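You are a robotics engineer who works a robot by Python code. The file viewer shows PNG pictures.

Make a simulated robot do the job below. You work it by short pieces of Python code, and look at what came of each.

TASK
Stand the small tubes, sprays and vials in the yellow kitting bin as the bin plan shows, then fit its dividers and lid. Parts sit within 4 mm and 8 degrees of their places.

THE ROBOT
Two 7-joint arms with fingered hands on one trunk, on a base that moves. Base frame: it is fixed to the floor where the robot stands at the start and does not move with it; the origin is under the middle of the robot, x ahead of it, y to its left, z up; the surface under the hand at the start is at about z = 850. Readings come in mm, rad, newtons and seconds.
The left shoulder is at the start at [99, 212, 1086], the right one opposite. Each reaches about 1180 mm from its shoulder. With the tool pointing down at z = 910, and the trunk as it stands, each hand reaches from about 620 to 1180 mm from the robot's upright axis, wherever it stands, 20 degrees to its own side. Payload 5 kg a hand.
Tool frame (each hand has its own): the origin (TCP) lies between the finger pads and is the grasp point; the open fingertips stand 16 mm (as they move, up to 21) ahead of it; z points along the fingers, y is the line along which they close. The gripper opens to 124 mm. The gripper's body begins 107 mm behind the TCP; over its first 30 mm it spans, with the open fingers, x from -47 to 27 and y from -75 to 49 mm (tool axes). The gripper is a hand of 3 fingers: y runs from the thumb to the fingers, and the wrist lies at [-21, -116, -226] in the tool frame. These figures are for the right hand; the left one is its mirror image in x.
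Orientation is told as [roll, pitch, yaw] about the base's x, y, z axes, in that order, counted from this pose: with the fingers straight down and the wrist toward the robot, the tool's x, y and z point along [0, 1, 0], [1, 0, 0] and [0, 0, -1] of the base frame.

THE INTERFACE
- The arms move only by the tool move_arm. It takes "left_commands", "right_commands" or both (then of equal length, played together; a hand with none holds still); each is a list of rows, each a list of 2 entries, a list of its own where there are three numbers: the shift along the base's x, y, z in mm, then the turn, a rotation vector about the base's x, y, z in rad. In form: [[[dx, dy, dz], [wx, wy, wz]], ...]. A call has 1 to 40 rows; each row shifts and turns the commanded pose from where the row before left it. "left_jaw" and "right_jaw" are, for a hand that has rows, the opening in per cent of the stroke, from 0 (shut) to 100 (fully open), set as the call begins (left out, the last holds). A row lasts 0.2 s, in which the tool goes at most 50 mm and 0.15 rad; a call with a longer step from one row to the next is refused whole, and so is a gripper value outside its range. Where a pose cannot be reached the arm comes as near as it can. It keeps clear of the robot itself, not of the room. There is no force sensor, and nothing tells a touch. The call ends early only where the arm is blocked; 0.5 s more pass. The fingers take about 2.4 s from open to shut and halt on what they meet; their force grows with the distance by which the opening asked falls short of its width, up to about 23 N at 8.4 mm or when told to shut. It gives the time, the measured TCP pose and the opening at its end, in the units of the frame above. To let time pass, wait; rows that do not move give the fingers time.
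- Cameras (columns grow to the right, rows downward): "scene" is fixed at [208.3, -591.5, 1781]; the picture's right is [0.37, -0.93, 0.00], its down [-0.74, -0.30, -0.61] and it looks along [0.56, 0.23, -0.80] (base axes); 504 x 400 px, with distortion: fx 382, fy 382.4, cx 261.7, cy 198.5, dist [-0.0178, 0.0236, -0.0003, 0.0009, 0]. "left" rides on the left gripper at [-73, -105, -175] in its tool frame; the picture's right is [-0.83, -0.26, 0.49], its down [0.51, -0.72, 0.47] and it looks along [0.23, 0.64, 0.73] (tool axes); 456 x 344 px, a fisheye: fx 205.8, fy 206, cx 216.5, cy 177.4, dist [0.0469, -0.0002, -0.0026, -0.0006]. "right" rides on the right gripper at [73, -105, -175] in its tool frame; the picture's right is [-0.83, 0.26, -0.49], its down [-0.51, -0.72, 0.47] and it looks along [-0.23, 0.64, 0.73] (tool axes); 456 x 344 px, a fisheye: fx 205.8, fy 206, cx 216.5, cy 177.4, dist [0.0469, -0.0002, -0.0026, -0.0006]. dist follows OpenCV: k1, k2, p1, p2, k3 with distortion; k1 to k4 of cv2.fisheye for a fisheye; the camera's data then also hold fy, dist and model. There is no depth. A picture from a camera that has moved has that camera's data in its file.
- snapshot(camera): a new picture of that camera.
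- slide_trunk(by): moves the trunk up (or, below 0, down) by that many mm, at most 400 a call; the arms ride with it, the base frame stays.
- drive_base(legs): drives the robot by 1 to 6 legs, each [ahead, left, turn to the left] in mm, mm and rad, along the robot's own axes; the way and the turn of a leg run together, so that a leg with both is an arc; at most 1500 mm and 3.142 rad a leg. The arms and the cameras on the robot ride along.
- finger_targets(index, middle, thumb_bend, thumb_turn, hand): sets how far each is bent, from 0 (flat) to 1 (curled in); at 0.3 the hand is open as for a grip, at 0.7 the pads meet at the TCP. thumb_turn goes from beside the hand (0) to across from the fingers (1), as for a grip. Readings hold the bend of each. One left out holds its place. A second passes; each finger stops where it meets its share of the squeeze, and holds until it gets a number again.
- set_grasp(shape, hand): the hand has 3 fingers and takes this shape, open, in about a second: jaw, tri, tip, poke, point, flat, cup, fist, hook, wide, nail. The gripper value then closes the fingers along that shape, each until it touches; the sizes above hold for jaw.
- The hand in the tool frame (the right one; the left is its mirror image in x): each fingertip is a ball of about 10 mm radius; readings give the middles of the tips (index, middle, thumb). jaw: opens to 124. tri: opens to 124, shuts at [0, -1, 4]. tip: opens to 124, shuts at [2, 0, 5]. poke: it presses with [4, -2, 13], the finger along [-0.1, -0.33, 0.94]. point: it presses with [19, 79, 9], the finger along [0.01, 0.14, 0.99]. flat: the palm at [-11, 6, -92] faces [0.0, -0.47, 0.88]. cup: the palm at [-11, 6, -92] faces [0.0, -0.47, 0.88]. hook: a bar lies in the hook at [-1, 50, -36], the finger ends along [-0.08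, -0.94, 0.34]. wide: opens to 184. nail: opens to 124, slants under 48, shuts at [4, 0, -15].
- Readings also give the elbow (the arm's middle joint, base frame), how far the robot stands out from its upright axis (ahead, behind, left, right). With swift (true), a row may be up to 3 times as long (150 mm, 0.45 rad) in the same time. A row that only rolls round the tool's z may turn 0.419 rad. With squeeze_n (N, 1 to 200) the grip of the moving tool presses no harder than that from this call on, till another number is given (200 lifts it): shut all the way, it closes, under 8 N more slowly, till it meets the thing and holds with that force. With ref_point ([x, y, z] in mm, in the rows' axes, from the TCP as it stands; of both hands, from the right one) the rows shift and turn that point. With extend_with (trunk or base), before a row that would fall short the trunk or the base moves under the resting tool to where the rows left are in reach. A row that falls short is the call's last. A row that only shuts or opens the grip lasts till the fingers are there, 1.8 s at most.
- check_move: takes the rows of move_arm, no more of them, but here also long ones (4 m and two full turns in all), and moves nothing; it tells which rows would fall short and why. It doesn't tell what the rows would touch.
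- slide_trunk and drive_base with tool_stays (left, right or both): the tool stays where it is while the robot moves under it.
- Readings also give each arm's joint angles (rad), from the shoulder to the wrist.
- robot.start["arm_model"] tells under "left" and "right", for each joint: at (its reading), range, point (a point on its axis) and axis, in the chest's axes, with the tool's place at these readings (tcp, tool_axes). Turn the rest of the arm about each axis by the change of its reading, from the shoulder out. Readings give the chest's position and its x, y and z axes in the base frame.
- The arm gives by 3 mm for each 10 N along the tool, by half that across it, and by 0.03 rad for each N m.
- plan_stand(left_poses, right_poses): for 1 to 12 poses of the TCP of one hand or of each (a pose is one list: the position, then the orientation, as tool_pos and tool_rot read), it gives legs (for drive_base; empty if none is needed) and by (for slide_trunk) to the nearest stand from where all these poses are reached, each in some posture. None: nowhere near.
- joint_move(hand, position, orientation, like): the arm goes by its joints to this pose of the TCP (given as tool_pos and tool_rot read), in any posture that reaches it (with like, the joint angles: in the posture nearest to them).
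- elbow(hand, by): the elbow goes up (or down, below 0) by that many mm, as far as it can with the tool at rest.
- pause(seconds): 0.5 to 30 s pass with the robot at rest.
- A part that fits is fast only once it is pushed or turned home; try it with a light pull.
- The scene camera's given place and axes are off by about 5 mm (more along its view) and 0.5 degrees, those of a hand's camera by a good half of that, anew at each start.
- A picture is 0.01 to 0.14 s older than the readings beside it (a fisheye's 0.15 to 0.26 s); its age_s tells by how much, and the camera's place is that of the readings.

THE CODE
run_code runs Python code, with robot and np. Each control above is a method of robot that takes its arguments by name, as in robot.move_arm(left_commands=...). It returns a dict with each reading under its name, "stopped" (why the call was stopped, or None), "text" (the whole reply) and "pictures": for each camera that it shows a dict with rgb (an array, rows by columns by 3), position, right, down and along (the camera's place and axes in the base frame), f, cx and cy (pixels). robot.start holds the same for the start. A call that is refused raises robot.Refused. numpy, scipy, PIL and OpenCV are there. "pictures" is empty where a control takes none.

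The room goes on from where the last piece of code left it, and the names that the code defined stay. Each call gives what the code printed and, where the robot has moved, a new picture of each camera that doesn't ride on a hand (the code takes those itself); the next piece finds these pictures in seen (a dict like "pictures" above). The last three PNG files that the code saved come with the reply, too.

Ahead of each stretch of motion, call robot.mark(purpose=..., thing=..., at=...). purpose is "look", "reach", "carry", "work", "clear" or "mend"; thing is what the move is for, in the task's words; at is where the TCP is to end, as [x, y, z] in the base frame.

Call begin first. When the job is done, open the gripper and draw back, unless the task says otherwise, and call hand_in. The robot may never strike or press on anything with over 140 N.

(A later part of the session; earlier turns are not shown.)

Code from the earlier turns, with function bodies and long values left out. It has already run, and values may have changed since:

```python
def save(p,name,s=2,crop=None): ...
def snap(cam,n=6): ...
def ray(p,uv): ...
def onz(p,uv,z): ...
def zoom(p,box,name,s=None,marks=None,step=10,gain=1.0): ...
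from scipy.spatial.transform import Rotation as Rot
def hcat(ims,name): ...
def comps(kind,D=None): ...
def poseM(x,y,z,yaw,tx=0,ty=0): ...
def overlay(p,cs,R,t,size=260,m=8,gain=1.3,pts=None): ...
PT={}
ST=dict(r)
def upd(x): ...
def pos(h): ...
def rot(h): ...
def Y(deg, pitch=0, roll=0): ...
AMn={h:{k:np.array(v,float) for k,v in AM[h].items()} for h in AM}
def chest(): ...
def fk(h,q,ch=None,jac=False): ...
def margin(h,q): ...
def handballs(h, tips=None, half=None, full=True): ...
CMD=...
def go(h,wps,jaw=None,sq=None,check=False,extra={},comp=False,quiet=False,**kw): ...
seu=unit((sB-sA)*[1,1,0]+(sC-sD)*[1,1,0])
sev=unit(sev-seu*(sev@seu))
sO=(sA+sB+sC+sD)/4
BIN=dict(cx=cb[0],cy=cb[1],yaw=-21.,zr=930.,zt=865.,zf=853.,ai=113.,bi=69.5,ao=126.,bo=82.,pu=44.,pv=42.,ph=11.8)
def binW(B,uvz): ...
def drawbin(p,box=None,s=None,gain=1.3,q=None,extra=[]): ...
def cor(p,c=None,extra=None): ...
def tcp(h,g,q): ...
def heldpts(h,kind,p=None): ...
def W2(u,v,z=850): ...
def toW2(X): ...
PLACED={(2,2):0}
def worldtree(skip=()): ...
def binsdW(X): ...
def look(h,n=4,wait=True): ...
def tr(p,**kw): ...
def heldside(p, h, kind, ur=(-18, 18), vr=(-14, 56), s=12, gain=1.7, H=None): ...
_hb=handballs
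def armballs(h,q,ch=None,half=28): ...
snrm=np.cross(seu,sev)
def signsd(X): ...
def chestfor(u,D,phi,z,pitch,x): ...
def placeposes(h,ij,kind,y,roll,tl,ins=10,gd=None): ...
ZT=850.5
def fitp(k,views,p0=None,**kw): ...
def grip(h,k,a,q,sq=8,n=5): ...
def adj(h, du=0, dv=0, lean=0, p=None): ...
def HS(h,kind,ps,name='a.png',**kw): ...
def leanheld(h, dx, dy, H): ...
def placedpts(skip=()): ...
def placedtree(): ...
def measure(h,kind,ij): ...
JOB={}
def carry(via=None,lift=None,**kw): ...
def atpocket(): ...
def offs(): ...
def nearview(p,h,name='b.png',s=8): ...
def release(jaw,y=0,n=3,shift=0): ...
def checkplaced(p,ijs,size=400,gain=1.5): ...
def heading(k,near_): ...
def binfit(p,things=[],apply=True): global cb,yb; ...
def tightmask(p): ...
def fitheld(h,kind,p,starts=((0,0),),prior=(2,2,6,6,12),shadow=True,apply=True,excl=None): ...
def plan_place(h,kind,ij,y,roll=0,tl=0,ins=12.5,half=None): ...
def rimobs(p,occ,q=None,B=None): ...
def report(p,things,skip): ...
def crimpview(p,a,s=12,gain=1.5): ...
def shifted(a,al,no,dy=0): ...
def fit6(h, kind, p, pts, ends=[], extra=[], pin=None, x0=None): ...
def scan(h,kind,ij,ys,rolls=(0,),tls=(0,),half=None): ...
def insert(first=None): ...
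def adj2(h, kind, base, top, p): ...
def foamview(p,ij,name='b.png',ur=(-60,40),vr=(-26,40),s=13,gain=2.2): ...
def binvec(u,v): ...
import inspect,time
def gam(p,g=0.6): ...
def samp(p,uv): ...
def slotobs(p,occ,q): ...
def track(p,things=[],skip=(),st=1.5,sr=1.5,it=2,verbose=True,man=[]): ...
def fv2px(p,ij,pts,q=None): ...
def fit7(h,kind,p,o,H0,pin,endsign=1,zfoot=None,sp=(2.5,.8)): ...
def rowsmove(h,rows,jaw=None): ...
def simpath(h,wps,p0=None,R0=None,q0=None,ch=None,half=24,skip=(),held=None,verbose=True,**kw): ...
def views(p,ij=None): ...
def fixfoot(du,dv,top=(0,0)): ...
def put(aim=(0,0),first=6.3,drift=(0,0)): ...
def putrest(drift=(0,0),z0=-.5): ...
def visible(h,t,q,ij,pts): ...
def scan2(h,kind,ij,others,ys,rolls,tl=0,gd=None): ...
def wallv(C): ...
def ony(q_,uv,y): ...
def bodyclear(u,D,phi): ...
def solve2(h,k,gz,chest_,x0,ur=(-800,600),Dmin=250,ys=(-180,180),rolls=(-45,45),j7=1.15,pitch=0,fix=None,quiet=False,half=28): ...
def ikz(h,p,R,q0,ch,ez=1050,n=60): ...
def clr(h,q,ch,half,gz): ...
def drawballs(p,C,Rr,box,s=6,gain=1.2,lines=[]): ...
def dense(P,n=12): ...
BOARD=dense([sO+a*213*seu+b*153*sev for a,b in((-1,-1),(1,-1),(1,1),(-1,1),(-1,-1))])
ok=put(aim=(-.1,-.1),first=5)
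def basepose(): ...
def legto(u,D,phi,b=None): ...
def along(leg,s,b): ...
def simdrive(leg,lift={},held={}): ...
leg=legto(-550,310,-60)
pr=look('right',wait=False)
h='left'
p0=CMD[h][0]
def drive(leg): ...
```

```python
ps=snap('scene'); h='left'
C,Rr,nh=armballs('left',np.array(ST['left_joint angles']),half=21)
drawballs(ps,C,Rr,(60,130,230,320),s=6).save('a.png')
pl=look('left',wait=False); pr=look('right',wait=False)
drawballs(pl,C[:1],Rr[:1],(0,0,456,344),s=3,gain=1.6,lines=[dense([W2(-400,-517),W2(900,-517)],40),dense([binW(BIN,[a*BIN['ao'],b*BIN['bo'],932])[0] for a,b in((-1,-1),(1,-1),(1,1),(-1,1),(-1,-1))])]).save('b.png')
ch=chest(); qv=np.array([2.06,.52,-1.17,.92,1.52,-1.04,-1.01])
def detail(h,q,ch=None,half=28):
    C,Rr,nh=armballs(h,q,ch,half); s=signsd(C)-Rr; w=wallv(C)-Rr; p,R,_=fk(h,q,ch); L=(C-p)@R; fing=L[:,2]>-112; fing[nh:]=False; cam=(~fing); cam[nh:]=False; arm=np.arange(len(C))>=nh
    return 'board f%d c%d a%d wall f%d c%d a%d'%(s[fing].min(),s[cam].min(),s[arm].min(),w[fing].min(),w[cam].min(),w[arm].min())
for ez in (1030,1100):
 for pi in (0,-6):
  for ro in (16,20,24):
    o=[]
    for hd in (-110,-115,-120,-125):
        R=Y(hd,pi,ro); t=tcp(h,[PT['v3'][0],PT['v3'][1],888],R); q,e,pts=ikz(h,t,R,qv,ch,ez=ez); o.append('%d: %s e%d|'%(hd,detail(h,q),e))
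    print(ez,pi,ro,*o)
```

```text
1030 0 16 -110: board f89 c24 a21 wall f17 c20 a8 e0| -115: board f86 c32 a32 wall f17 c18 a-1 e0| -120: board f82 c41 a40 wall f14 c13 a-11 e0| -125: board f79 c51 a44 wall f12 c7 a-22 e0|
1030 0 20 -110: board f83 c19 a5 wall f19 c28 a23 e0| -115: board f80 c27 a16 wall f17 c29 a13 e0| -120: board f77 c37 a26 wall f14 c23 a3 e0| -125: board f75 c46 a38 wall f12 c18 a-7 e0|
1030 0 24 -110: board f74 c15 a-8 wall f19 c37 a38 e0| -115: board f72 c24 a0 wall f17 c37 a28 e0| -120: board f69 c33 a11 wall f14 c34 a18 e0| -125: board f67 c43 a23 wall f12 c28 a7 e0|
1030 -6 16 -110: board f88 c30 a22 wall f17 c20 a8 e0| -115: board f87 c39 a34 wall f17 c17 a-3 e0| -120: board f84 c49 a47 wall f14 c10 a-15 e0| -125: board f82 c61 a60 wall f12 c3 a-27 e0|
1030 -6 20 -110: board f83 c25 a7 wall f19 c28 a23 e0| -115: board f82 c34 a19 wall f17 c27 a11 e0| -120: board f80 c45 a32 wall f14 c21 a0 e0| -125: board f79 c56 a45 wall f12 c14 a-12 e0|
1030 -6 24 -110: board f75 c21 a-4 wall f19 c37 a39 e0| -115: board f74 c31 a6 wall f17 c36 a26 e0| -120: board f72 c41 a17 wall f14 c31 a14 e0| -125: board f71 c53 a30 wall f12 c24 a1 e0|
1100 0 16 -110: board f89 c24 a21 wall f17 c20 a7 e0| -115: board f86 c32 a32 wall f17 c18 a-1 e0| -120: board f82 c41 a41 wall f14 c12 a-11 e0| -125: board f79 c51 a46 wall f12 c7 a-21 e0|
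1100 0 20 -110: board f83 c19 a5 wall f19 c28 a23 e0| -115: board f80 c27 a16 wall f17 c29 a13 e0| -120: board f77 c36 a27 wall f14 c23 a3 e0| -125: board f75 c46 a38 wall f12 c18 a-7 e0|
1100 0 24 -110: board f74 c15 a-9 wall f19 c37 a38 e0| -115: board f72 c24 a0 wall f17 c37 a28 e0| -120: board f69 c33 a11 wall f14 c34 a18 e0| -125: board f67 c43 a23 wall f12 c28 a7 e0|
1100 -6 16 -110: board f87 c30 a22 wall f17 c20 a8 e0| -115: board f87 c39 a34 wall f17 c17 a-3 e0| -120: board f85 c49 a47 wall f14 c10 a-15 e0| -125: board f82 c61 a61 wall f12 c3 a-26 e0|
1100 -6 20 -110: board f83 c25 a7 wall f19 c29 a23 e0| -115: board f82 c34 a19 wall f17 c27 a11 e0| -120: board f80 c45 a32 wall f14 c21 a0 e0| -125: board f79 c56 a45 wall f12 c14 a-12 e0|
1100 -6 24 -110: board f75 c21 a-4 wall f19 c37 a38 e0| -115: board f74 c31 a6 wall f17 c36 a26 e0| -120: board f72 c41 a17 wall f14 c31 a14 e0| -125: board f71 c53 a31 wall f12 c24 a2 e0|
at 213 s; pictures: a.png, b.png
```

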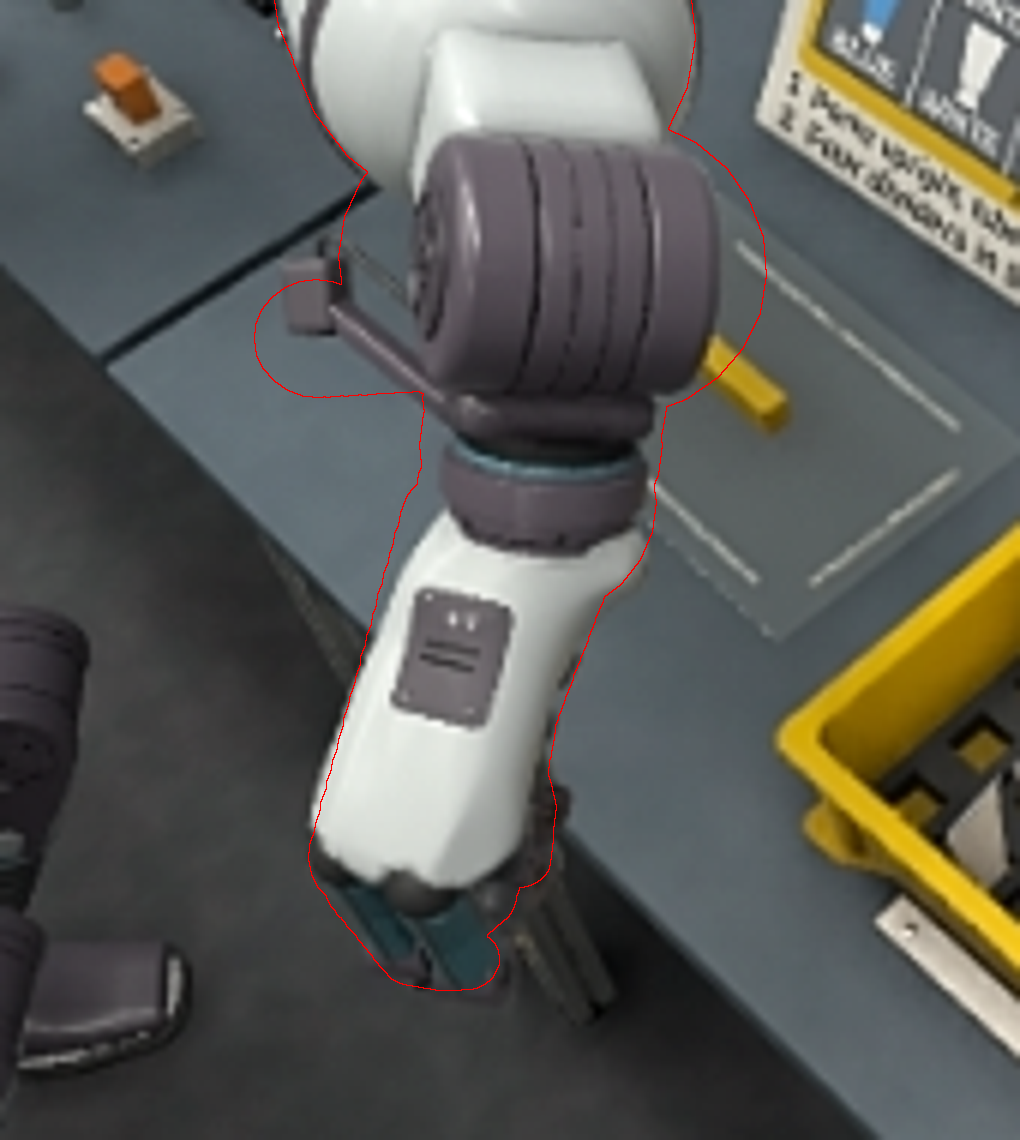

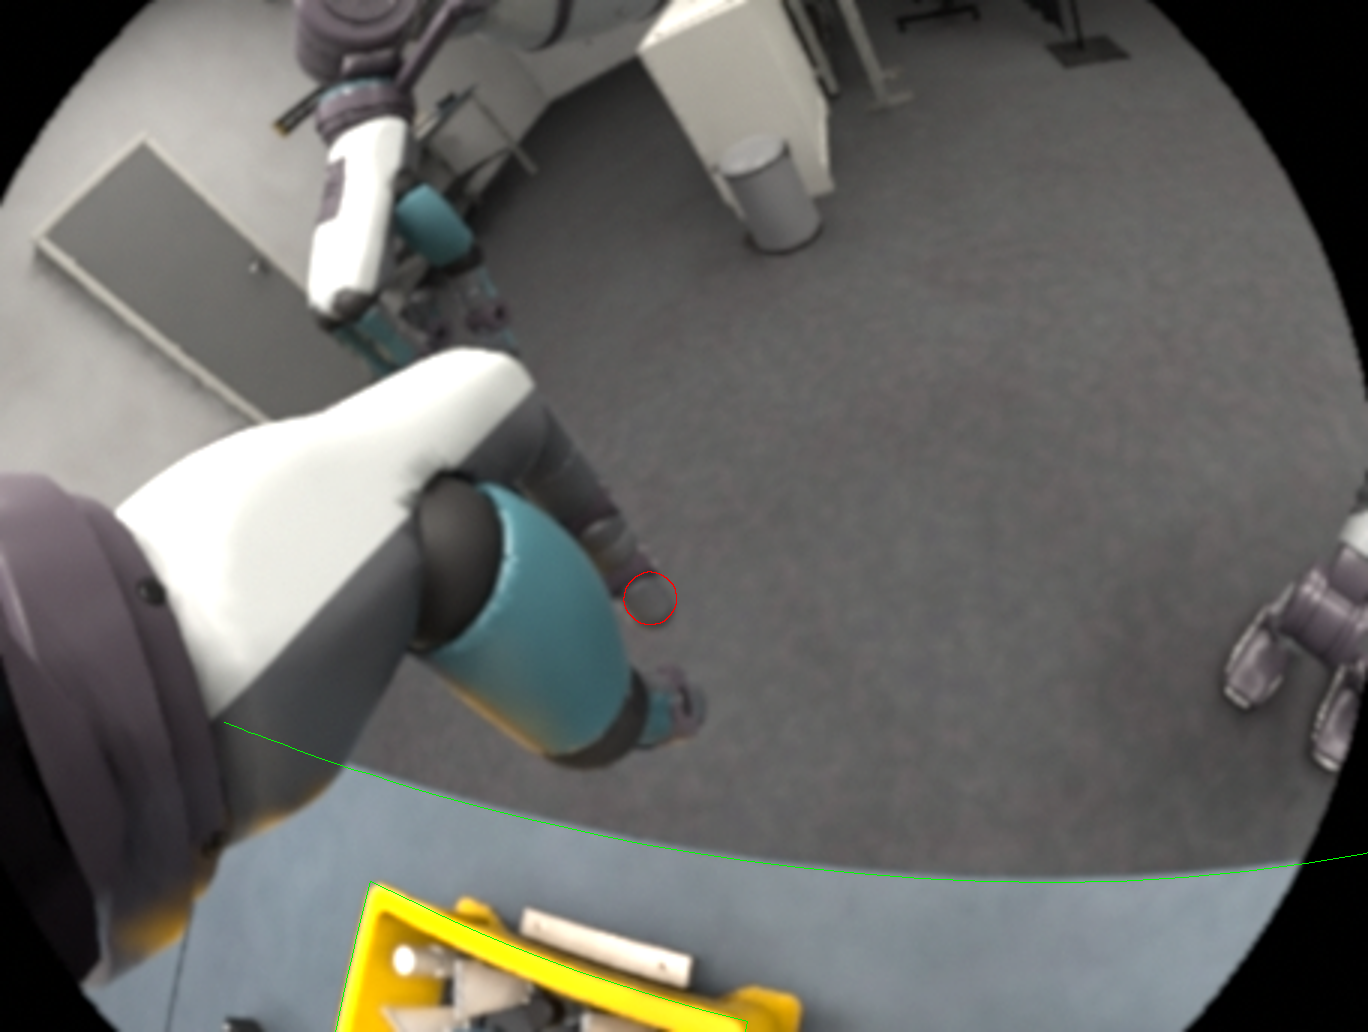

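```python
src=inspect.getsource(handballs).replace("[([73,-105,-175],20),([20,-100,-185],10)]","[([73,-105,-175],15),([77,-116,-188],17)],[([72,-112,-184],9),([20,-100,-185],10)]"); exec(src)
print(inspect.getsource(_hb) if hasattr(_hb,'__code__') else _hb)
import functools
@functools.lru_cache(None)
def _hb(h,half=28): return handballs(h,half=half)
src=inspect.getsource(simpath).replace('146-toW2(C)[:,1]','wallv(C)'); exec(src)
qV=Y(-115,-3,20); E=W2(-370,75,950)
wps=[(W2(-300,-430,1010),Y(-140,0,8)),(W2(-400,-130,990),qV),(E,qV)]
q1=simpath(h,wps,half=30,blend=60)
tV=tcp(h,[PT['v3'][0],PT['v3'][1],ZT+37.8],qV); print(toW2([tV]))
simpath(h,[(W2(-250,105,935),qV),(tV+[0,0,24],qV),(tV,qV)],p0=E,R0=qV,q0=q1,half=30,skip=['v3'])
go(h,wps,check=True,v=48,blend=60)
go(h,wps,jaw=31,v=48,blend=60)
pE=look(h); drawballs(pE,C[:0],Rr[:0],(0,0,456,344),s=3,gain=1.3,lines=[BOARD,dense([W2(-450,141.5),W2(300,141.5)],30),dense([W2(-170,28),W2(90,28)])]).save('a.png')
```

```text
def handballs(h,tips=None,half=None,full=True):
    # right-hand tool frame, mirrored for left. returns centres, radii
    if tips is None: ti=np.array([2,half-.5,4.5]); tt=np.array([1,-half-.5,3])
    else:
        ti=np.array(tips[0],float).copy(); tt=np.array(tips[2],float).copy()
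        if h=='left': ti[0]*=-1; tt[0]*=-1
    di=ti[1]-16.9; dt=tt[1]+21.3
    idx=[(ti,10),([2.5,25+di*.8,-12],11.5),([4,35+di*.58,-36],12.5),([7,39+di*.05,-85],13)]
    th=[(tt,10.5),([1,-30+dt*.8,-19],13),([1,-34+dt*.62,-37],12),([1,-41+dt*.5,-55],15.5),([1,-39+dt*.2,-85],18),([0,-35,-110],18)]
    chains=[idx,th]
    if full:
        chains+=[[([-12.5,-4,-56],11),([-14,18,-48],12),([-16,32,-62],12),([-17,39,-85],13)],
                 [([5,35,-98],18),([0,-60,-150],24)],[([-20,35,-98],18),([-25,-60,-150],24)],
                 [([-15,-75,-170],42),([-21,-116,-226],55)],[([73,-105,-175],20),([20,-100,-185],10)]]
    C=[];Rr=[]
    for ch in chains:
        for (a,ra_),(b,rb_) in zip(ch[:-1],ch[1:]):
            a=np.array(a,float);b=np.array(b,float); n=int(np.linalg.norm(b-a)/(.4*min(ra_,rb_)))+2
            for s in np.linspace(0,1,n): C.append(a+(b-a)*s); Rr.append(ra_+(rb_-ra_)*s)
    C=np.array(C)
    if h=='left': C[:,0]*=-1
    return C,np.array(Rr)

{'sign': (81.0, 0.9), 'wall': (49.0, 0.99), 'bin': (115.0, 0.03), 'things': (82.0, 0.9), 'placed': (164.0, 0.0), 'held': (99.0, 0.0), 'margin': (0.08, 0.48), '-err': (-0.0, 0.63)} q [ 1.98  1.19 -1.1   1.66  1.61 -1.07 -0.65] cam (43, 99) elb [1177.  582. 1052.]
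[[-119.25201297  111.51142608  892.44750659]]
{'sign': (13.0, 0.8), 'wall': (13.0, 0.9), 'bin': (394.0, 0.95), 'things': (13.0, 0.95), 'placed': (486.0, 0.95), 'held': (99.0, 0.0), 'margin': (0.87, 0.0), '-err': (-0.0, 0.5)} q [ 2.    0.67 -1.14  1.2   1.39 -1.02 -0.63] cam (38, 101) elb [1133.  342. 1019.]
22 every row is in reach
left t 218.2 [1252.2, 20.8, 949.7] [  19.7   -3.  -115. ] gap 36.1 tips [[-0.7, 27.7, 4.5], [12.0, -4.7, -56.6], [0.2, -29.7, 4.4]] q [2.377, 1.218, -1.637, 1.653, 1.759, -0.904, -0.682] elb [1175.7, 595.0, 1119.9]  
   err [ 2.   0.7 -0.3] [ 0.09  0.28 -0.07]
at 219 s; pictures: scene, a.png
```

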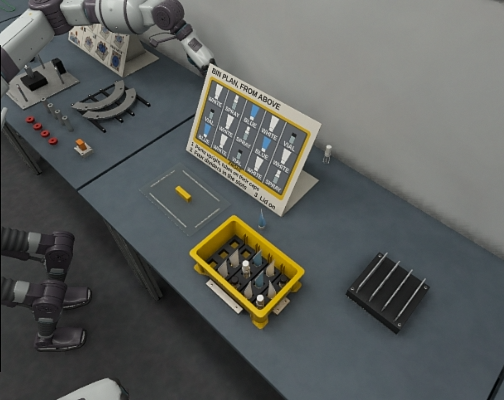

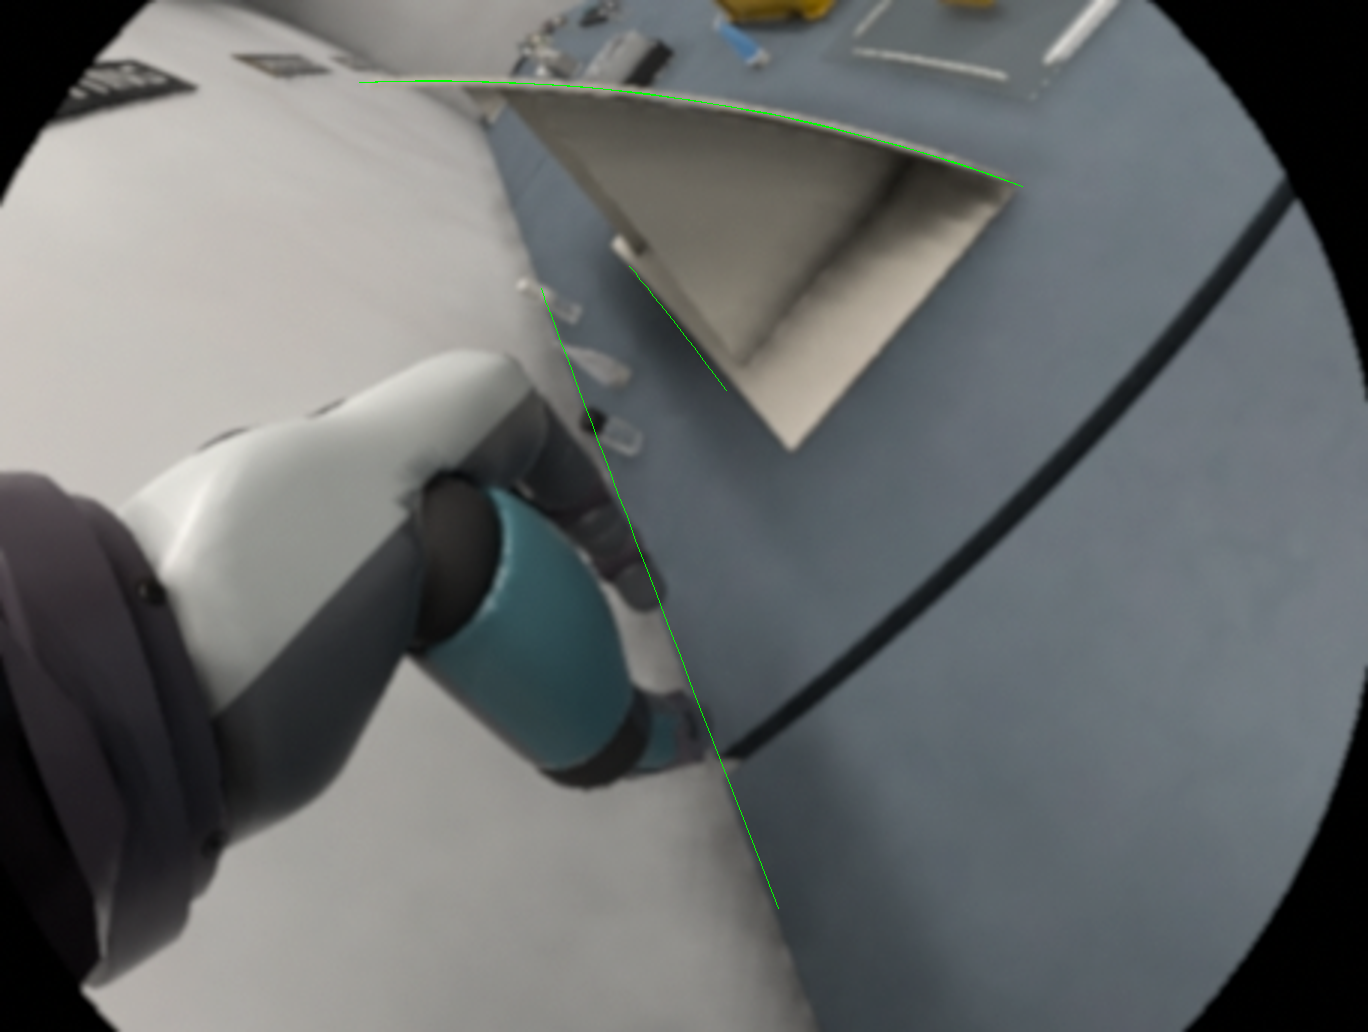

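```python
q_=cor(pE)
c=onz(q_,(209.3,148.0),ZT); print(c,toW2([c]))
av,e=fitp('v3',[pE],p0=[c[0],c[1],0]); print('v3',av,toW2([[av[0],av[1],850]]),e,'old',PT['v3'])
aw,e=fitp('w6',[pE]); print('w6',aw,np.degrees(aw[2]),toW2([[aw[0],aw[1],850]]),e,'old',PT['w6'])
as2,e=fitp('s2',[pE]); print('s2',as2,e,'old',PT['s2'])
hcat([overlay(pE,comps('v'),*poseM(av[0],av[1],ZT,0),size=460,m=6,gain=1.3),overlay(pE,comps('w'),*poseM(aw[0],aw[1],ZT,aw[2]),size=460,m=6,gain=1.3),overlay(pE,comps('s'),*poseM(PT['s2'][0],PT['s2'][1],ZT,0),size=460,m=6,gain=1.3)],'a.png')
zoom(pE,(165,80,235,160),'b.png',s=13,step=5,gain=1.3)
print(detail(h,np.array(ST['left_joint angles']),half=30))
```

```text
[1199.59937107 -228.00890702  850.5       ] [[-119.82381607  114.91275993  850.5       ]]
v3 [1194.78436272 -226.21759132    0.          850.5       ] [[-119.8153974   109.77534361  850.        ]] 4.487556040324559 old [1196.93278063 -226.82378819    0.          850.        ]
w6 [1153.12996227 -295.28461419    1.55036222  850.5       ] 88.8292116431715 [[-40.53443584  94.9472669  850.        ]] 5.832355377755202 old [1151.5        -292.            1.57079633  850.5       ]
s2 [1103.97125981 -464.41624179    0.          850.5       ] 7.184629961464577 old [1105.99730101 -463.54660866    0.          850.5       ]
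board f102 c119 a165 wall f52 c63 a48
at 219 s; pictures: a.png, b.png
```

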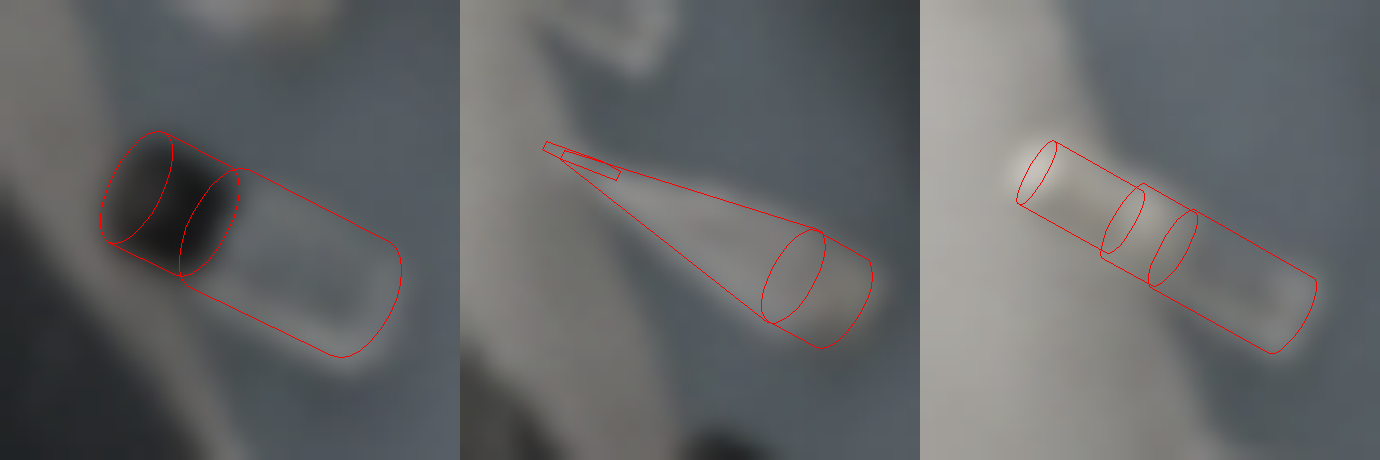

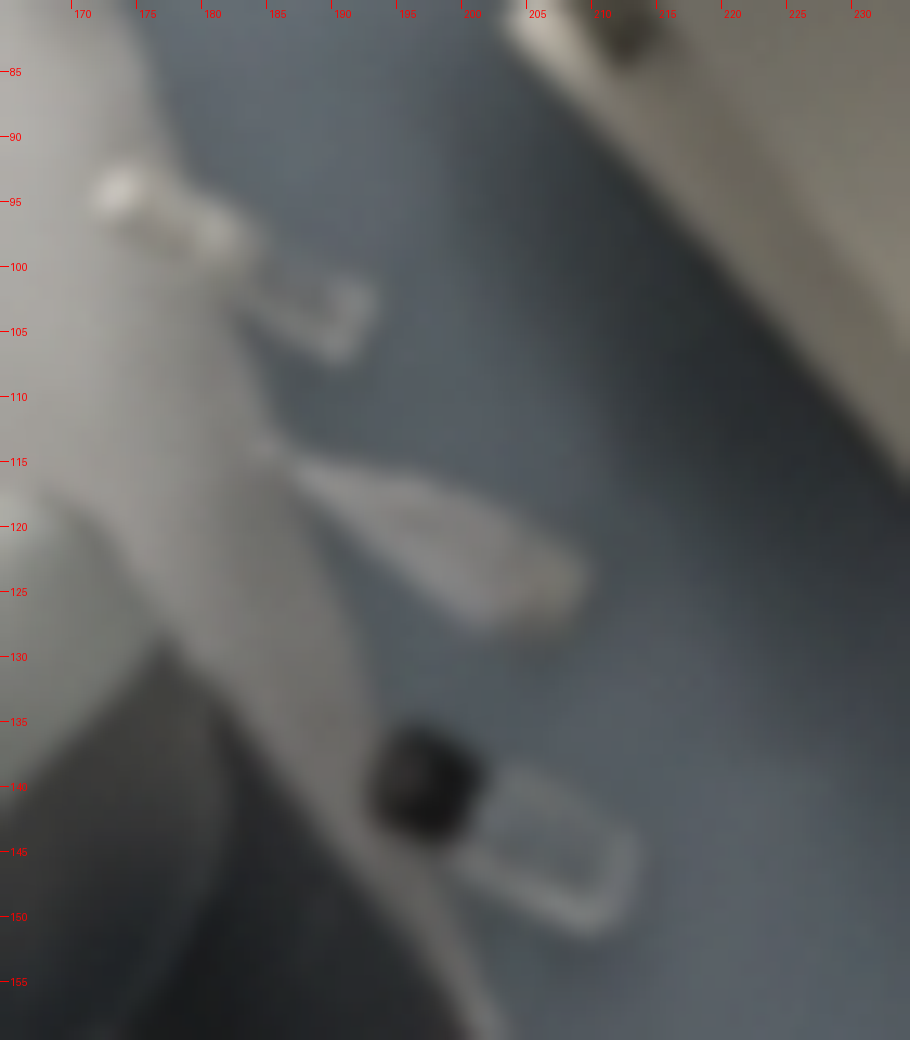

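```python
PT['v3']=av; PT['w6']=aw
qV=Y(-115,-3,19.5); tV=tcp(h,[av[0],av[1],ZT+37.8],qV)
wps=[(W2(-270,108,930),qV),(tV+[0,0,24],qV)]
q2=simpath(h,wps,half=30,skip=['v3'],blend=40); print(detail(h,q2,half=30))
robot.mark(purpose='reach',thing='vial',at=tV.tolist())
go(h,wps,v=32,blend=40,end=(.7,.45,.2))
print(detail(h,np.array(ST['left_joint angles']),half=30))
pH=look(h); a2,e=fitp('v3',[pH]); print(a2,e,av)
hcat([overlay(pH,comps('v'),*poseM(a2[0],a2[1],ZT,0),size=600,m=14,gain=1.6),overlay(pH,comps('w'),*poseM(aw[0],aw[1],ZT,aw[2]),size=600,m=10,gain=1.6)],'a.png'); save(gam(pH,.8),'b.png',s=2.6)
```

```text
{'sign': (10.0, 0.89), 'wall': (13.0, 0.95), 'bin': (396.0, 0.95), 'things': (13.0, 0.89), 'placed': (488.0, 0.95), 'held': (99.0, 0.0), 'margin': (0.6, 0.0), '-err': (-0.0, 0.16)} q [ 2.19  0.7  -1.44  1.19  1.6  -0.91 -0.62] cam (29, 104) elb [1139.  349. 1085.]
board f90 c9 a19 wall f19 c29 a12
left t 221.2 [1194.1, -224.2, 916.9] [  19.4   -2.9 -115.2] gap 36.1 tips [[-0.7, 27.7, 4.5], [12.0, -4.7, -56.6], [0.2, -29.7, 4.4]] q [2.323, 0.703, -1.684, 1.194, 1.759, -0.81, -0.632] elb [1139.6, 349.7, 1125.9]  
   err [0.  2.6 0.4] [ 0.1   0.04 -0.17]
board f89 c8 a19 wall f20 c30 a13
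[1197.76429112 -226.00678121    0.          850.5       ] 6.558639346769813 [1194.78436272 -226.21759132    0.          850.5       ]
at 222 s; pictures: scene, a.png, b.png
```

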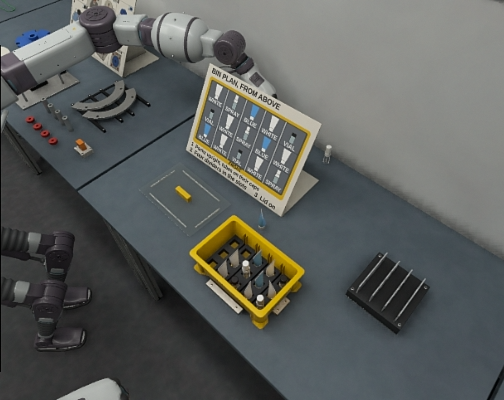

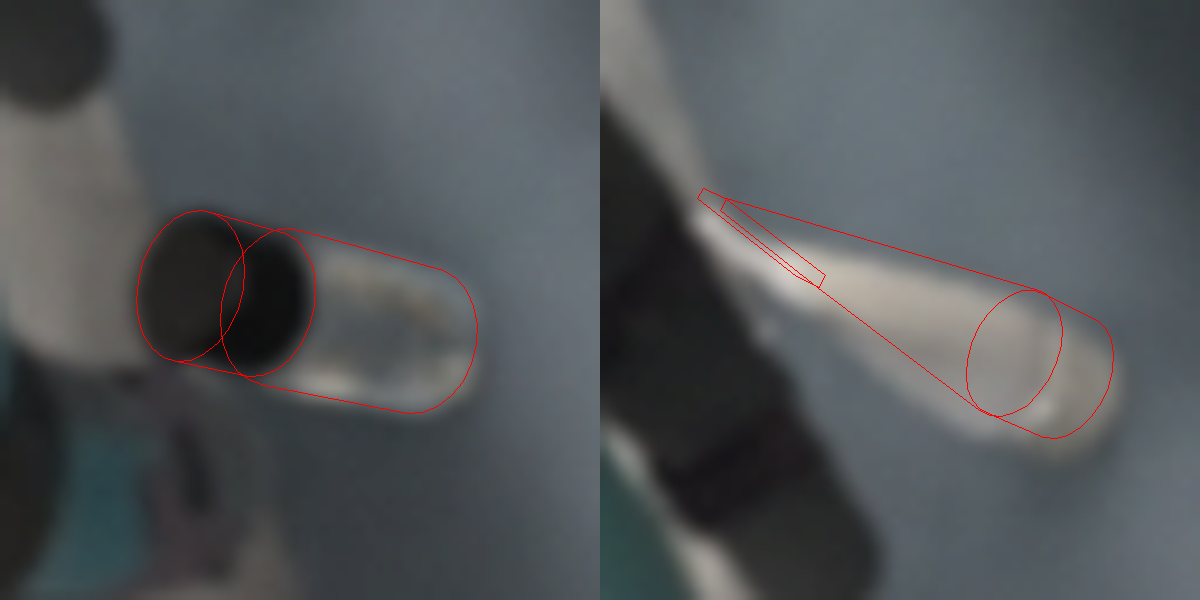

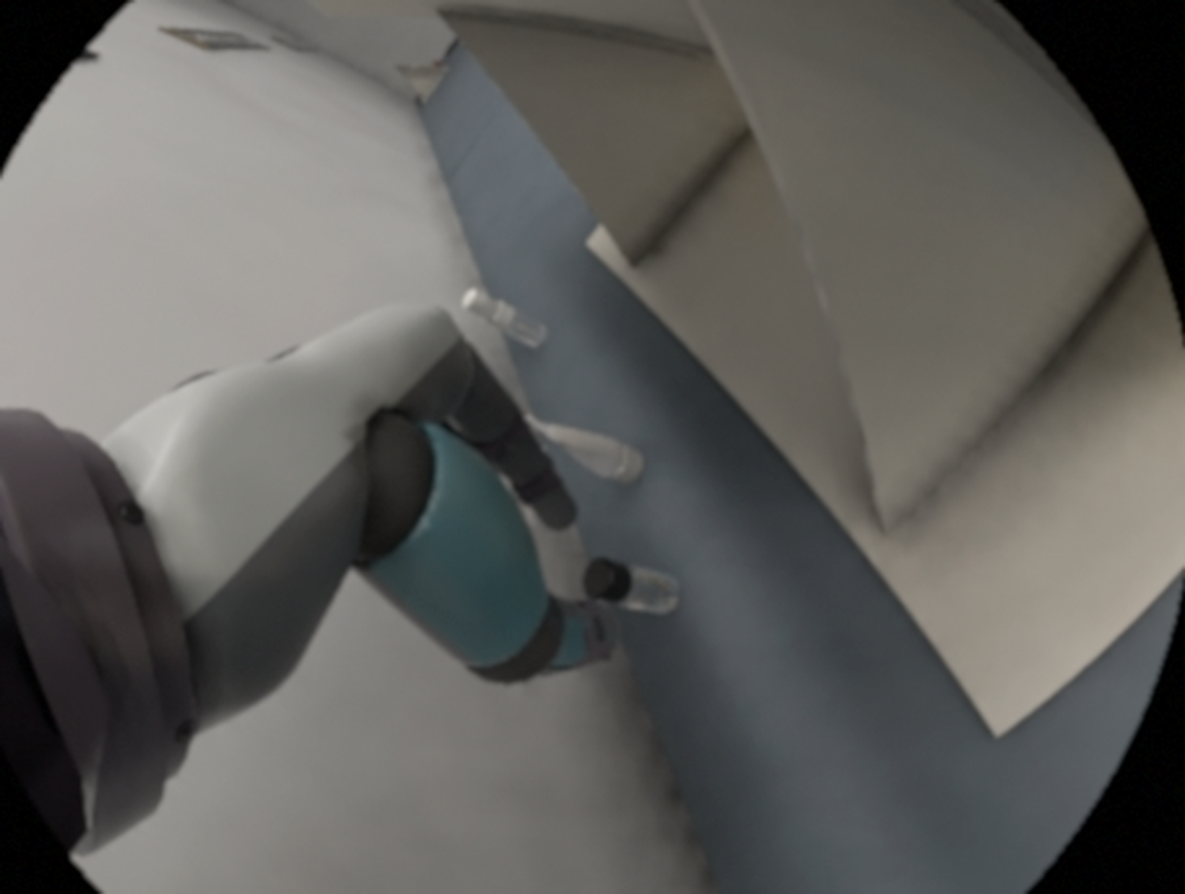

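```python
Pg=grip(h,'v3',a2,qV)
print(detail(h,np.array(ST['left_joint angles']),half=19))
heldside(gam(Pg,.75),h,'v',ur=(-25,25),vr=(-25,60),s=10,gain=1.2).save('a.png')
qa,qb=cor(pH),cor(pE)
f0=onz(qa,(885/2.6,525/2.6),853); f1=onz(qb,(742/3,365/3),853); print('strut foot',toW2([f0,f1]).round(1), 'right strut',toW2([onz(qa,(633/2.6,263/2.6),853)]).round(1),'plate corners',toW2([onz(qa,(997/2.6,736/2.6),851),onz(qa,(586/2.6,242/2.6),851)]).round(1))
def onu(q,uv,u): v=ray(q,uv); c=toW2([q['position']])[0]; d=toW2([q['position']+v])[0]-c; return c+d*(u-c[0])/d[0]
u0=toW2([f0])[0][0]
print([onu(qa,(a/2.6,b/2.6),u0).round() for a,b in((822,295),(760,150),(693,0))],[onu(qb,(a/3,b/3),u0).round() for a,b in((620,240),(502,92))])
print([onu(qa,(a/2.6,b/2.6),90).round() for a,b in((520,115),(440,10))])
```

```text
left t 225.0 [1195.8, -225.4, 892.6] [  19.5   -3.  -115. ] gap 15.6 tips [[-2.9, 14.4, 5.1], [12.0, -3.6, -70.7], [0.0, -19.5, 3.1]] q [2.288, 0.707, -1.677, 1.194, 1.745, -0.785, -0.639] elb [1140.4, 351.7, 1111.3]  
   err [-1.3  1.2  0.1]
board f81 c23 a18 wall f18 c27 a11
strut foot [[-168.1   10.2  853. ]
 [-171.9    8.6  853. ]] right strut [[ 83.8  15.  853. ]] plate corners [[-253.2   20.8  851. ]
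 [ 166.4   29.7  851. ]]
[array([-168.,  -21.,  968.]), array([-168.,  -30., 1002.]), array([-168.,  -38., 1028.])] [array([-168.,  -12.,  967.]), array([-168.,  -43., 1062.])]
[array([ 90., -18., 976.]), array([  90.,  -42., 1050.])]
at 225 s; pictures: scene, a.png
```

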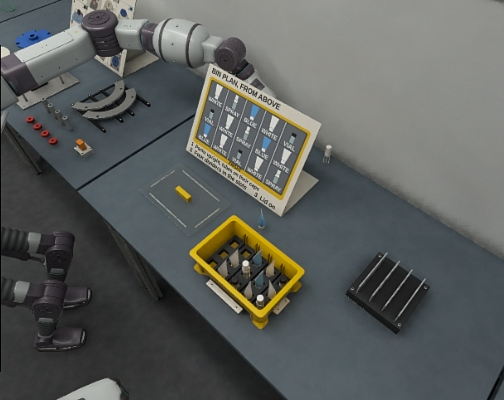

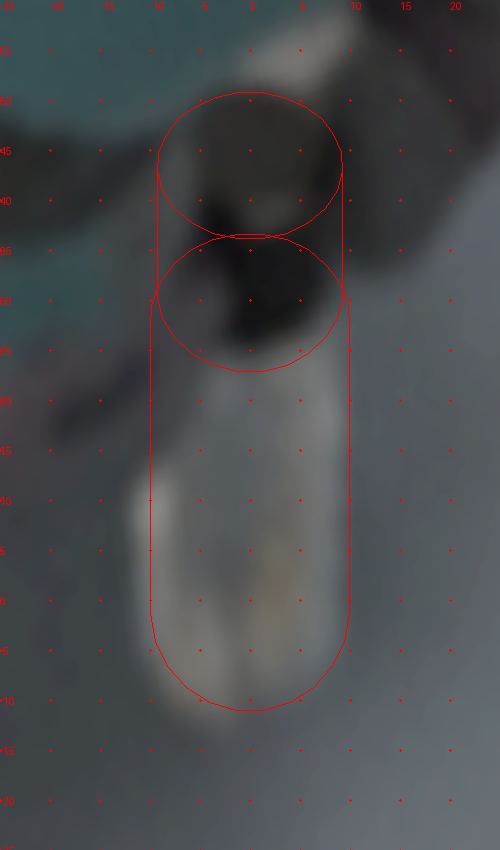

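```python
adj2(h,'v',(-1.3,.2),(-1.5,1),Pg)
def signsd(X):
    d=X-sO; u=d@seu; v=d@sev; n=d@snrm
    plate=np.sqrt(np.maximum(np.abs(u)-213,0)**2+np.maximum(np.abs(v)-153,0)**2+np.maximum(np.abs(n+2)-2,0)**2)
    w=toW2(X); out=(w[:,1]-(14-.27*(w[:,2]-853)))*.965
    strut=np.sqrt(np.maximum(np.abs(np.abs(w[:,0]+40.5)-127.5)-5,0)**2+np.maximum(np.maximum(out,-168+(w[:,2]-850)*.58-w[:,1]),0)**2+np.maximum(w[:,2]-1065,0)**2)
    return np.minimum(plate,strut)
b1=PT['b1']; Rb=Y(heading('b1',-60)-6,-4,30); tb=tcp('right',[b1[0],b1[1],907],Rb)
P10=placeposes('left',(1,0),'v',0,19.5,0,ins=12); P00=placeposes('left',(0,0),'w',-45,30,3,ins=12); P20=placeposes('right',(2,0),'b',45,30,3,ins=12)
for u,D,phi in [(87,571,0),(0,600,-10),(-100,600,-15),(-100,650,-25),(-200,600,-25),(-200,650,-35),(-300,600,-35),(-100,550,-15),(0,550,0),(87,620,0),(-200,550,-15),(-300,550,-25)]:
    ch=chestfor(u,D,phi,1099,36,82); o=[]
    for hh,(t,R),q0 in(('left',P10,[2.1,0,-1.3,1.4,1,-1.5,1]),('left',P00,[2.1,0,-1.3,1.4,1,-1.5,.5]),('right',(tb,Rb),[2,1.2,-1.2,1.6,1,-1,1]),('right',P20,[2,1.2,-1.2,1.9,1.8,-1,0])):
        q,e,pts=ikz(hh,t,R,np.array(q0,float),ch,ez=1080,n=100); o.append('e%d m%.2f(j%d) j7 %.1f |'%(e,margin(hh,q),1+np.argmin(np.minimum(q-AMn[hh]['range'][:,0],AMn[hh]['range'][:,1]-q)),q[6]))
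    print((u,D,phi),*o)
```

```text
foot [-12.7  -3.8  39.9] grip [ 0.7 -1.3  4.6] tips mid [-1.4 -2.6  4.1]
(87, 571, 0) e0 m0.22(j6) j7 1.2 | e0 m0.41(j2) j7 0.4 | e0 m0.41(j4) j7 2.2 | e0 m0.46(j4) j7 0.2 |
(0, 600, -10) e0 m0.19(j6) j7 1.2 | e0 m0.43(j2) j7 0.5 | e0 m0.55(j4) j7 2.1 | e0 m0.66(j4) j7 -0.0 |
(-100, 600, -15) e0 m0.17(j6) j7 1.2 | e0 m0.33(j2) j7 0.5 | e0 m0.61(j4) j7 2.0 | e0 m0.62(j5) j7 -0.2 |
(-100, 650, -25) e0 m0.19(j6) j7 1.2 | e0 m0.53(j2) j7 0.5 | e0 m0.79(j1) j7 1.9 | e0 m0.59(j5) j7 -0.3 |
(-200, 600, -25) e0 m0.15(j6) j7 1.2 | e0 m0.34(j2) j7 0.6 | e0 m0.75(j4) j7 1.8 | e0 m0.55(j5) j7 -0.4 |
(-200, 650, -35) e0 m0.16(j6) j7 1.2 | e0 m0.54(j6) j7 0.5 | e0 m0.79(j1) j7 1.7 | e0 m0.53(j5) j7 -0.4 |
(-300, 600, -35) e0 m0.15(j6) j7 1.2 | e0 m0.34(j2) j7 0.6 | e0 m0.79(j1) j7 1.6 | e0 m0.51(j5) j7 -0.5 |
(-100, 550, -15) e0 m0.10(j6) j7 1.3 | e0 m0.34(j2) j7 0.6 | e0 m0.47(j4) j7 2.0 | e0 m0.63(j5) j7 -0.2 |
(0, 550, 0) e0 m0.12(j2) j7 1.2 | e0 m0.24(j2) j7 0.5 | e0 m0.34(j4) j7 2.2 | e0 m0.46(j4) j7 0.0 |
(87, 620, 0) e0 m0.26(j2) j7 1.1 | e0 m0.38(j2) j7 0.4 | e0 m0.53(j6) j7 2.2 | e0 m0.59(j4) j7 0.1 |
(-200, 550, -15) e8 m0.00(j2) j7 1.3 | e0 m0.13(j2) j7 0.6 | e0 m0.52(j4) j7 1.9 | e0 m0.56(j5) j7 -0.3 |
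(-300, 550, -25) e30 m0.00(j2) j7 1.2 | e0 m0.12(j2) j7 0.6 | e0 m0.70(j4) j7 1.7 | e0 m0.51(j5) j7 -0.5 |
at 225 s; pictures: none, as the robot has not moved
```

```python
p0=CMD[h][0]; w0=toW2([p0])[0]; qT=Y(-62,-3,19.5)
wps=[(W2(w0[0]-4,w0[1],w0[2]+18),qV),(W2(-270,110,918),qV),(W2(-375,75,960),qV),(W2(-390,-120,1000),Y(-100,-3,19.5)),(W2(-310,-280,1010),qT)]
q3=simpath(h,wps,half=19,held='v',blend=24)
robot.mark(purpose='carry',thing='vial',at=P10[0].tolist())
go(h,wps,check=True,v=38,blend=24,ease=(.3,.5,.7,.85))
go(h,wps,v=38,blend=24,ease=(.3,.5,.7,.85))
leg=legto(-150,670,-30); print(leg); simdrive(leg,held={'left':'v'})
```

```text
{'sign': (19.0, 0.02), 'wall': (10.0, 0.0), 'bin': (384.0, 0.98), 'things': (22.0, 0.02), 'placed': (472.0, 0.98), 'held': (62.0, 0.0), 'margin': (0.07, 0.98), '-err': (-0.0, 0.62)} q [ 2.38  0.82 -1.37  2.4   1.15 -1.93  1.27] cam (-61, 88) elb [1157.  411. 1155.]
20 every row is in reach
left t 229.4 [896.1, 91.1, 1010.5] [ 19.5  -3.  -62.2] gap 15.6 tips [[-2.9, 14.4, 5.1], [11.8, -3.7, -70.8], [0.0, -19.5, 3.1]] q [2.646, 0.836, -1.655, 2.41, 1.223, -1.756, 1.344] elb [1146.2, 436.0, 1233.4]  
   err [-0.7  2.5  0.5] [ 0.01  0.03 -0.22]
[-155.5, -523.9, 0.5134]
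0.0 u -560 D 317 phi -59 legs 128 left sign 152 bin 383 things 153 wall 245 low 968 right sign 615 bin 303 things 533 wall 868 low 1004
0.12 u -520 D 372 phi -55 legs 156 left sign 185 bin 379 things 186 wall 312 low 968 right sign 622 bin 302 things 528 wall 867 low 1004
0.25 u -476 D 424 phi -52 legs 188 left sign 217 bin 374 things 218 wall 378 low 968 right sign 629 bin 300 things 520 wall 864 low 1004
0.38 u -429 D 473 phi -48 legs 226 left sign 249 bin 366 things 250 wall 445 low 968 right sign 636 bin 300 things 512 wall 859 low 1004
0.5 u -378 D 519 phi -44 legs 269 left sign 280 bin 356 things 281 wall 511 low 968 right sign 642 bin 300 things 503 wall 852 low 1004
0.62 u -325 D 562 phi -41 legs 315 left sign 312 bin 344 things 313 wall 576 low 968 right sign 647 bin 303 things 494 wall 843 low 1004
0.75 u -269 D 602 phi -37 legs 362 left sign 344 bin 331 things 345 wall 612 low 968 right sign 653 bin 306 things 484 wall 830 low 1004
0.88 u -211 D 637 phi -33 legs 408 left sign 376 bin 320 things 377 wall 645 low 968 right sign 658 bin 311 things 471 wall 816 low 1004
1.0 u -151 D 669 phi -30 legs 449 left sign 407 bin 311 things 408 wall 678 low 968 right sign 662 bin 318 things 457 wall 799 low 1004
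at 229 s; pictures: scene
```

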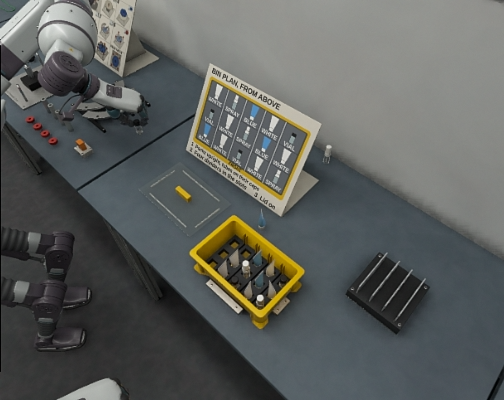

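```python
p1=look(h,wait=False)
drive(leg)
p2=look(h)
hcat([heldside(gam(x_,.8),h,'v',ur=(-22,22),vr=(-25,60),s=10,gain=1.2) for x_ in (Pg,p1,p2)],'a.png'); print(ST['left_fingertips'])
for y in (-15,-8,0):
    t,q,ax=plan_place(h,'v',(1,0),y,roll=19.5); print(q.as_euler('xyz',degrees=True).round(1),visible(h,t+[0,0,15],q,(1,0),placedtree().data))
    wps=[(t+[0,0,98],q),(t+ax*16.5,q)]; simpath(h,wps,held='v',half=19); go(h,wps,check=True)
```

```text
time_s: 235.0 None
base [-15.8   255.9    -0.528] expected [ -8.63  257.434  -0.524] u -147 D 675 phi -30.3
left read [ 566.3   88.4 1011.4] carried along [ 570.1   91.7 1010. ] [ 0.03  0.08 -0.45]
right read [ 164.2 -593.8 1018.5] carried along [ 167.5 -588.9 1018.5] [0.01 0.06 0.  ]
[54.7, 211.2, 1099.7] [[0.6979, -0.4073, -0.5891], [0.5043, 0.8635, 0.0003], [0.5086, -0.2973, 0.808]]
[[-2.9, 14.4, 5.1], [11.8, -3.7, -70.8], [0.0, -19.5, 3.1]]
tilt 0.0 bin (np.float64(8.3), array([ -1., -22.,   3.])) parts 11.9
[ 20.8  -3.7 -35.5] 9
{'sign': (184.0, 0.97), 'wall': (468.0, 0.82), 'bin': (10.0, 0.97), 'things': (98.0, 0.97), 'placed': (18.0, 0.97), 'held': (126.0, 0.97), 'margin': (0.12, 0.0), '-err': (-0.0, 0.94)} q [ 2.34  0.1  -1.68  1.41  0.94 -1.55  1.13] cam (-77, 75) elb [ 591.  155. 1151.]
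13 every row is in reach
tilt 0.0 bin (np.float64(10.6), array([ -1., -42., -55.])) parts 16.4
[ 20.8  -3.7 -28.5] 9
{'sign': (183.0, 0.97), 'wall': (465.0, 0.82), 'bin': (13.0, 0.97), 'things': (95.0, 0.97), 'placed': (21.0, 0.97), 'held': (126.0, 0.97), 'margin': (0.12, 0.0), '-err': (-0.0, 0.62)} q [ 2.36  0.05 -1.72  1.35  0.98 -1.61  1.22] cam (-79, 72) elb [ 580.  139. 1159.]
13 every row is in reach
tilt 0.0 bin (np.float64(13.0), array([ -1., -42., -55.])) parts 16.0
[ 20.8  -3.7 -20.5] 6
{'sign': (181.0, 0.97), 'wall': (462.0, 0.82), 'bin': (15.0, 0.97), 'things': (92.0, 0.97), 'placed': (22.0, 0.97), 'held': (126.0, 0.97), 'margin': (0.12, 0.0), '-err': (-0.0, 0.91)} q [ 2.38  0.01 -1.75  1.28  1.04 -1.67  1.31] cam (-81, 71) elb [ 567.  120. 1167.]
13 every row is in reach
at 236 s; pictures: scene, a.png
```

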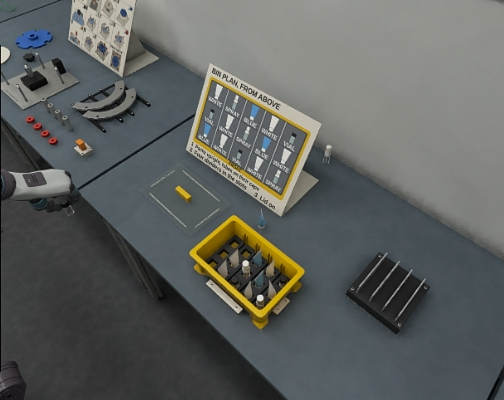

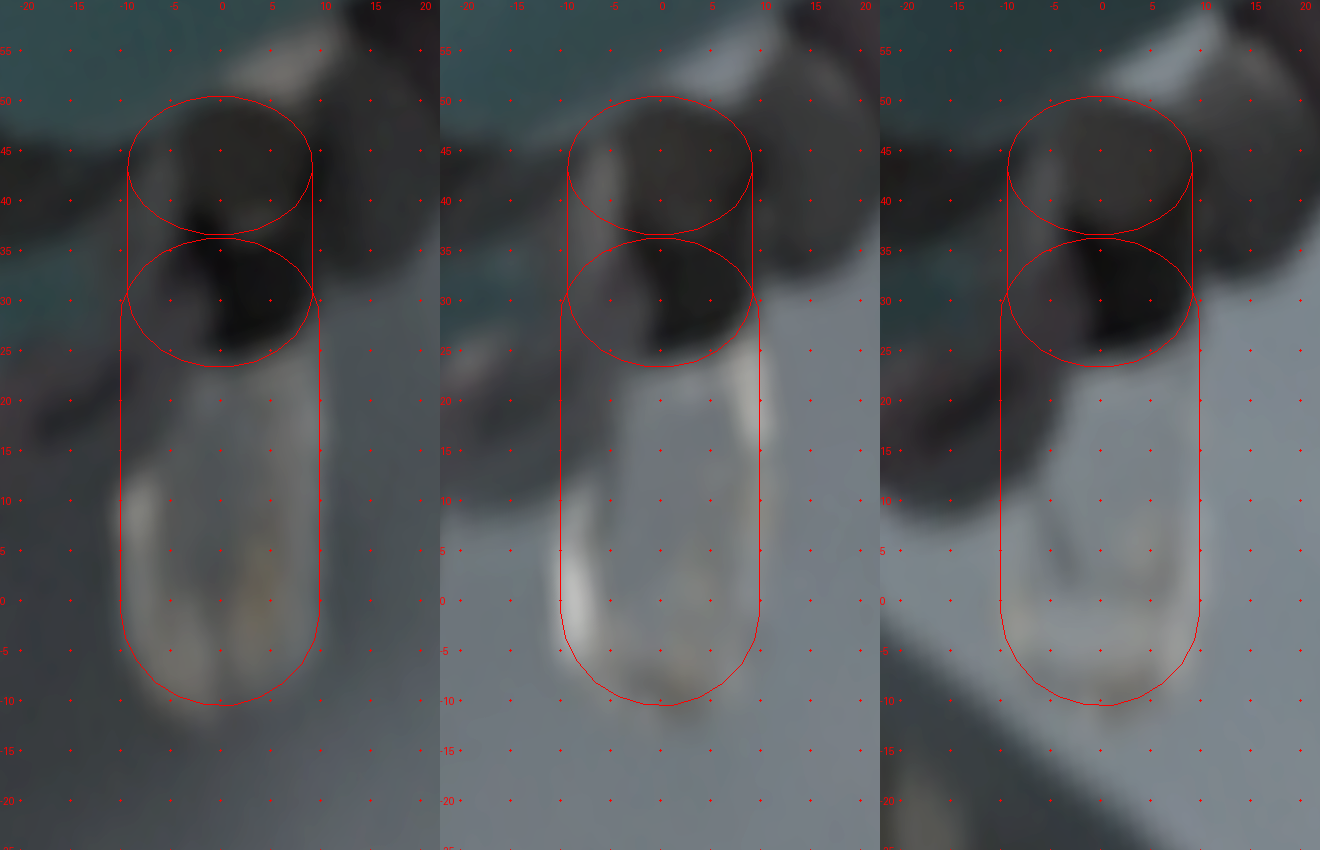

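```python
def tr(p,**kw):
    kw.setdefault('st',1.6); kw.setdefault('sr',1.5); return track(p,**kw)
t,q,ax=plan_place(h,'v',(1,0),-8,roll=19.5); JOB['up']=17.5
p=carry(via=[],v=42); views(p)
```

```text
tilt 0.0 bin (np.float64(10.6), array([ -1., -42., -55.])) parts 16.4
left t 238.8 [653.9, -307.3, 914.5] [ 20.7  -3.7 -28.4] gap 15.6 tips [[-2.9, 14.4, 5.1], [11.8, -3.7, -70.8], [0.0, -19.5, 3.1]] q [2.424, 0.045, -1.785, 1.358, 1.054, -1.566, 1.255] elb [576.0, 138.8, 1183.1]  
   err [-0.7 -0.7  0.7] [-0.02  0.01  0.1 ]
track pk 0 rim 35 slot 1 rms 0.24 tcp [ 653.6 -308.3  913.1] minus cmd [-1.1 -1.7 -0.6] [-0.01  0.02 -0.  ]
  slots {-22: [(6, -0.0)]}
foot off (u,v,z) [ 1.98 -0.45 -0.63]
foot seen at [-0.9  2.9] height 4.4 slope [ 0.64 -0.74] [[-2.9, 14.4, 5.1], [11.8, -3.7, -70.8], [0.0, -19.5, 3.1]]
at 239 s; pictures: scene, a.png, b.png
```

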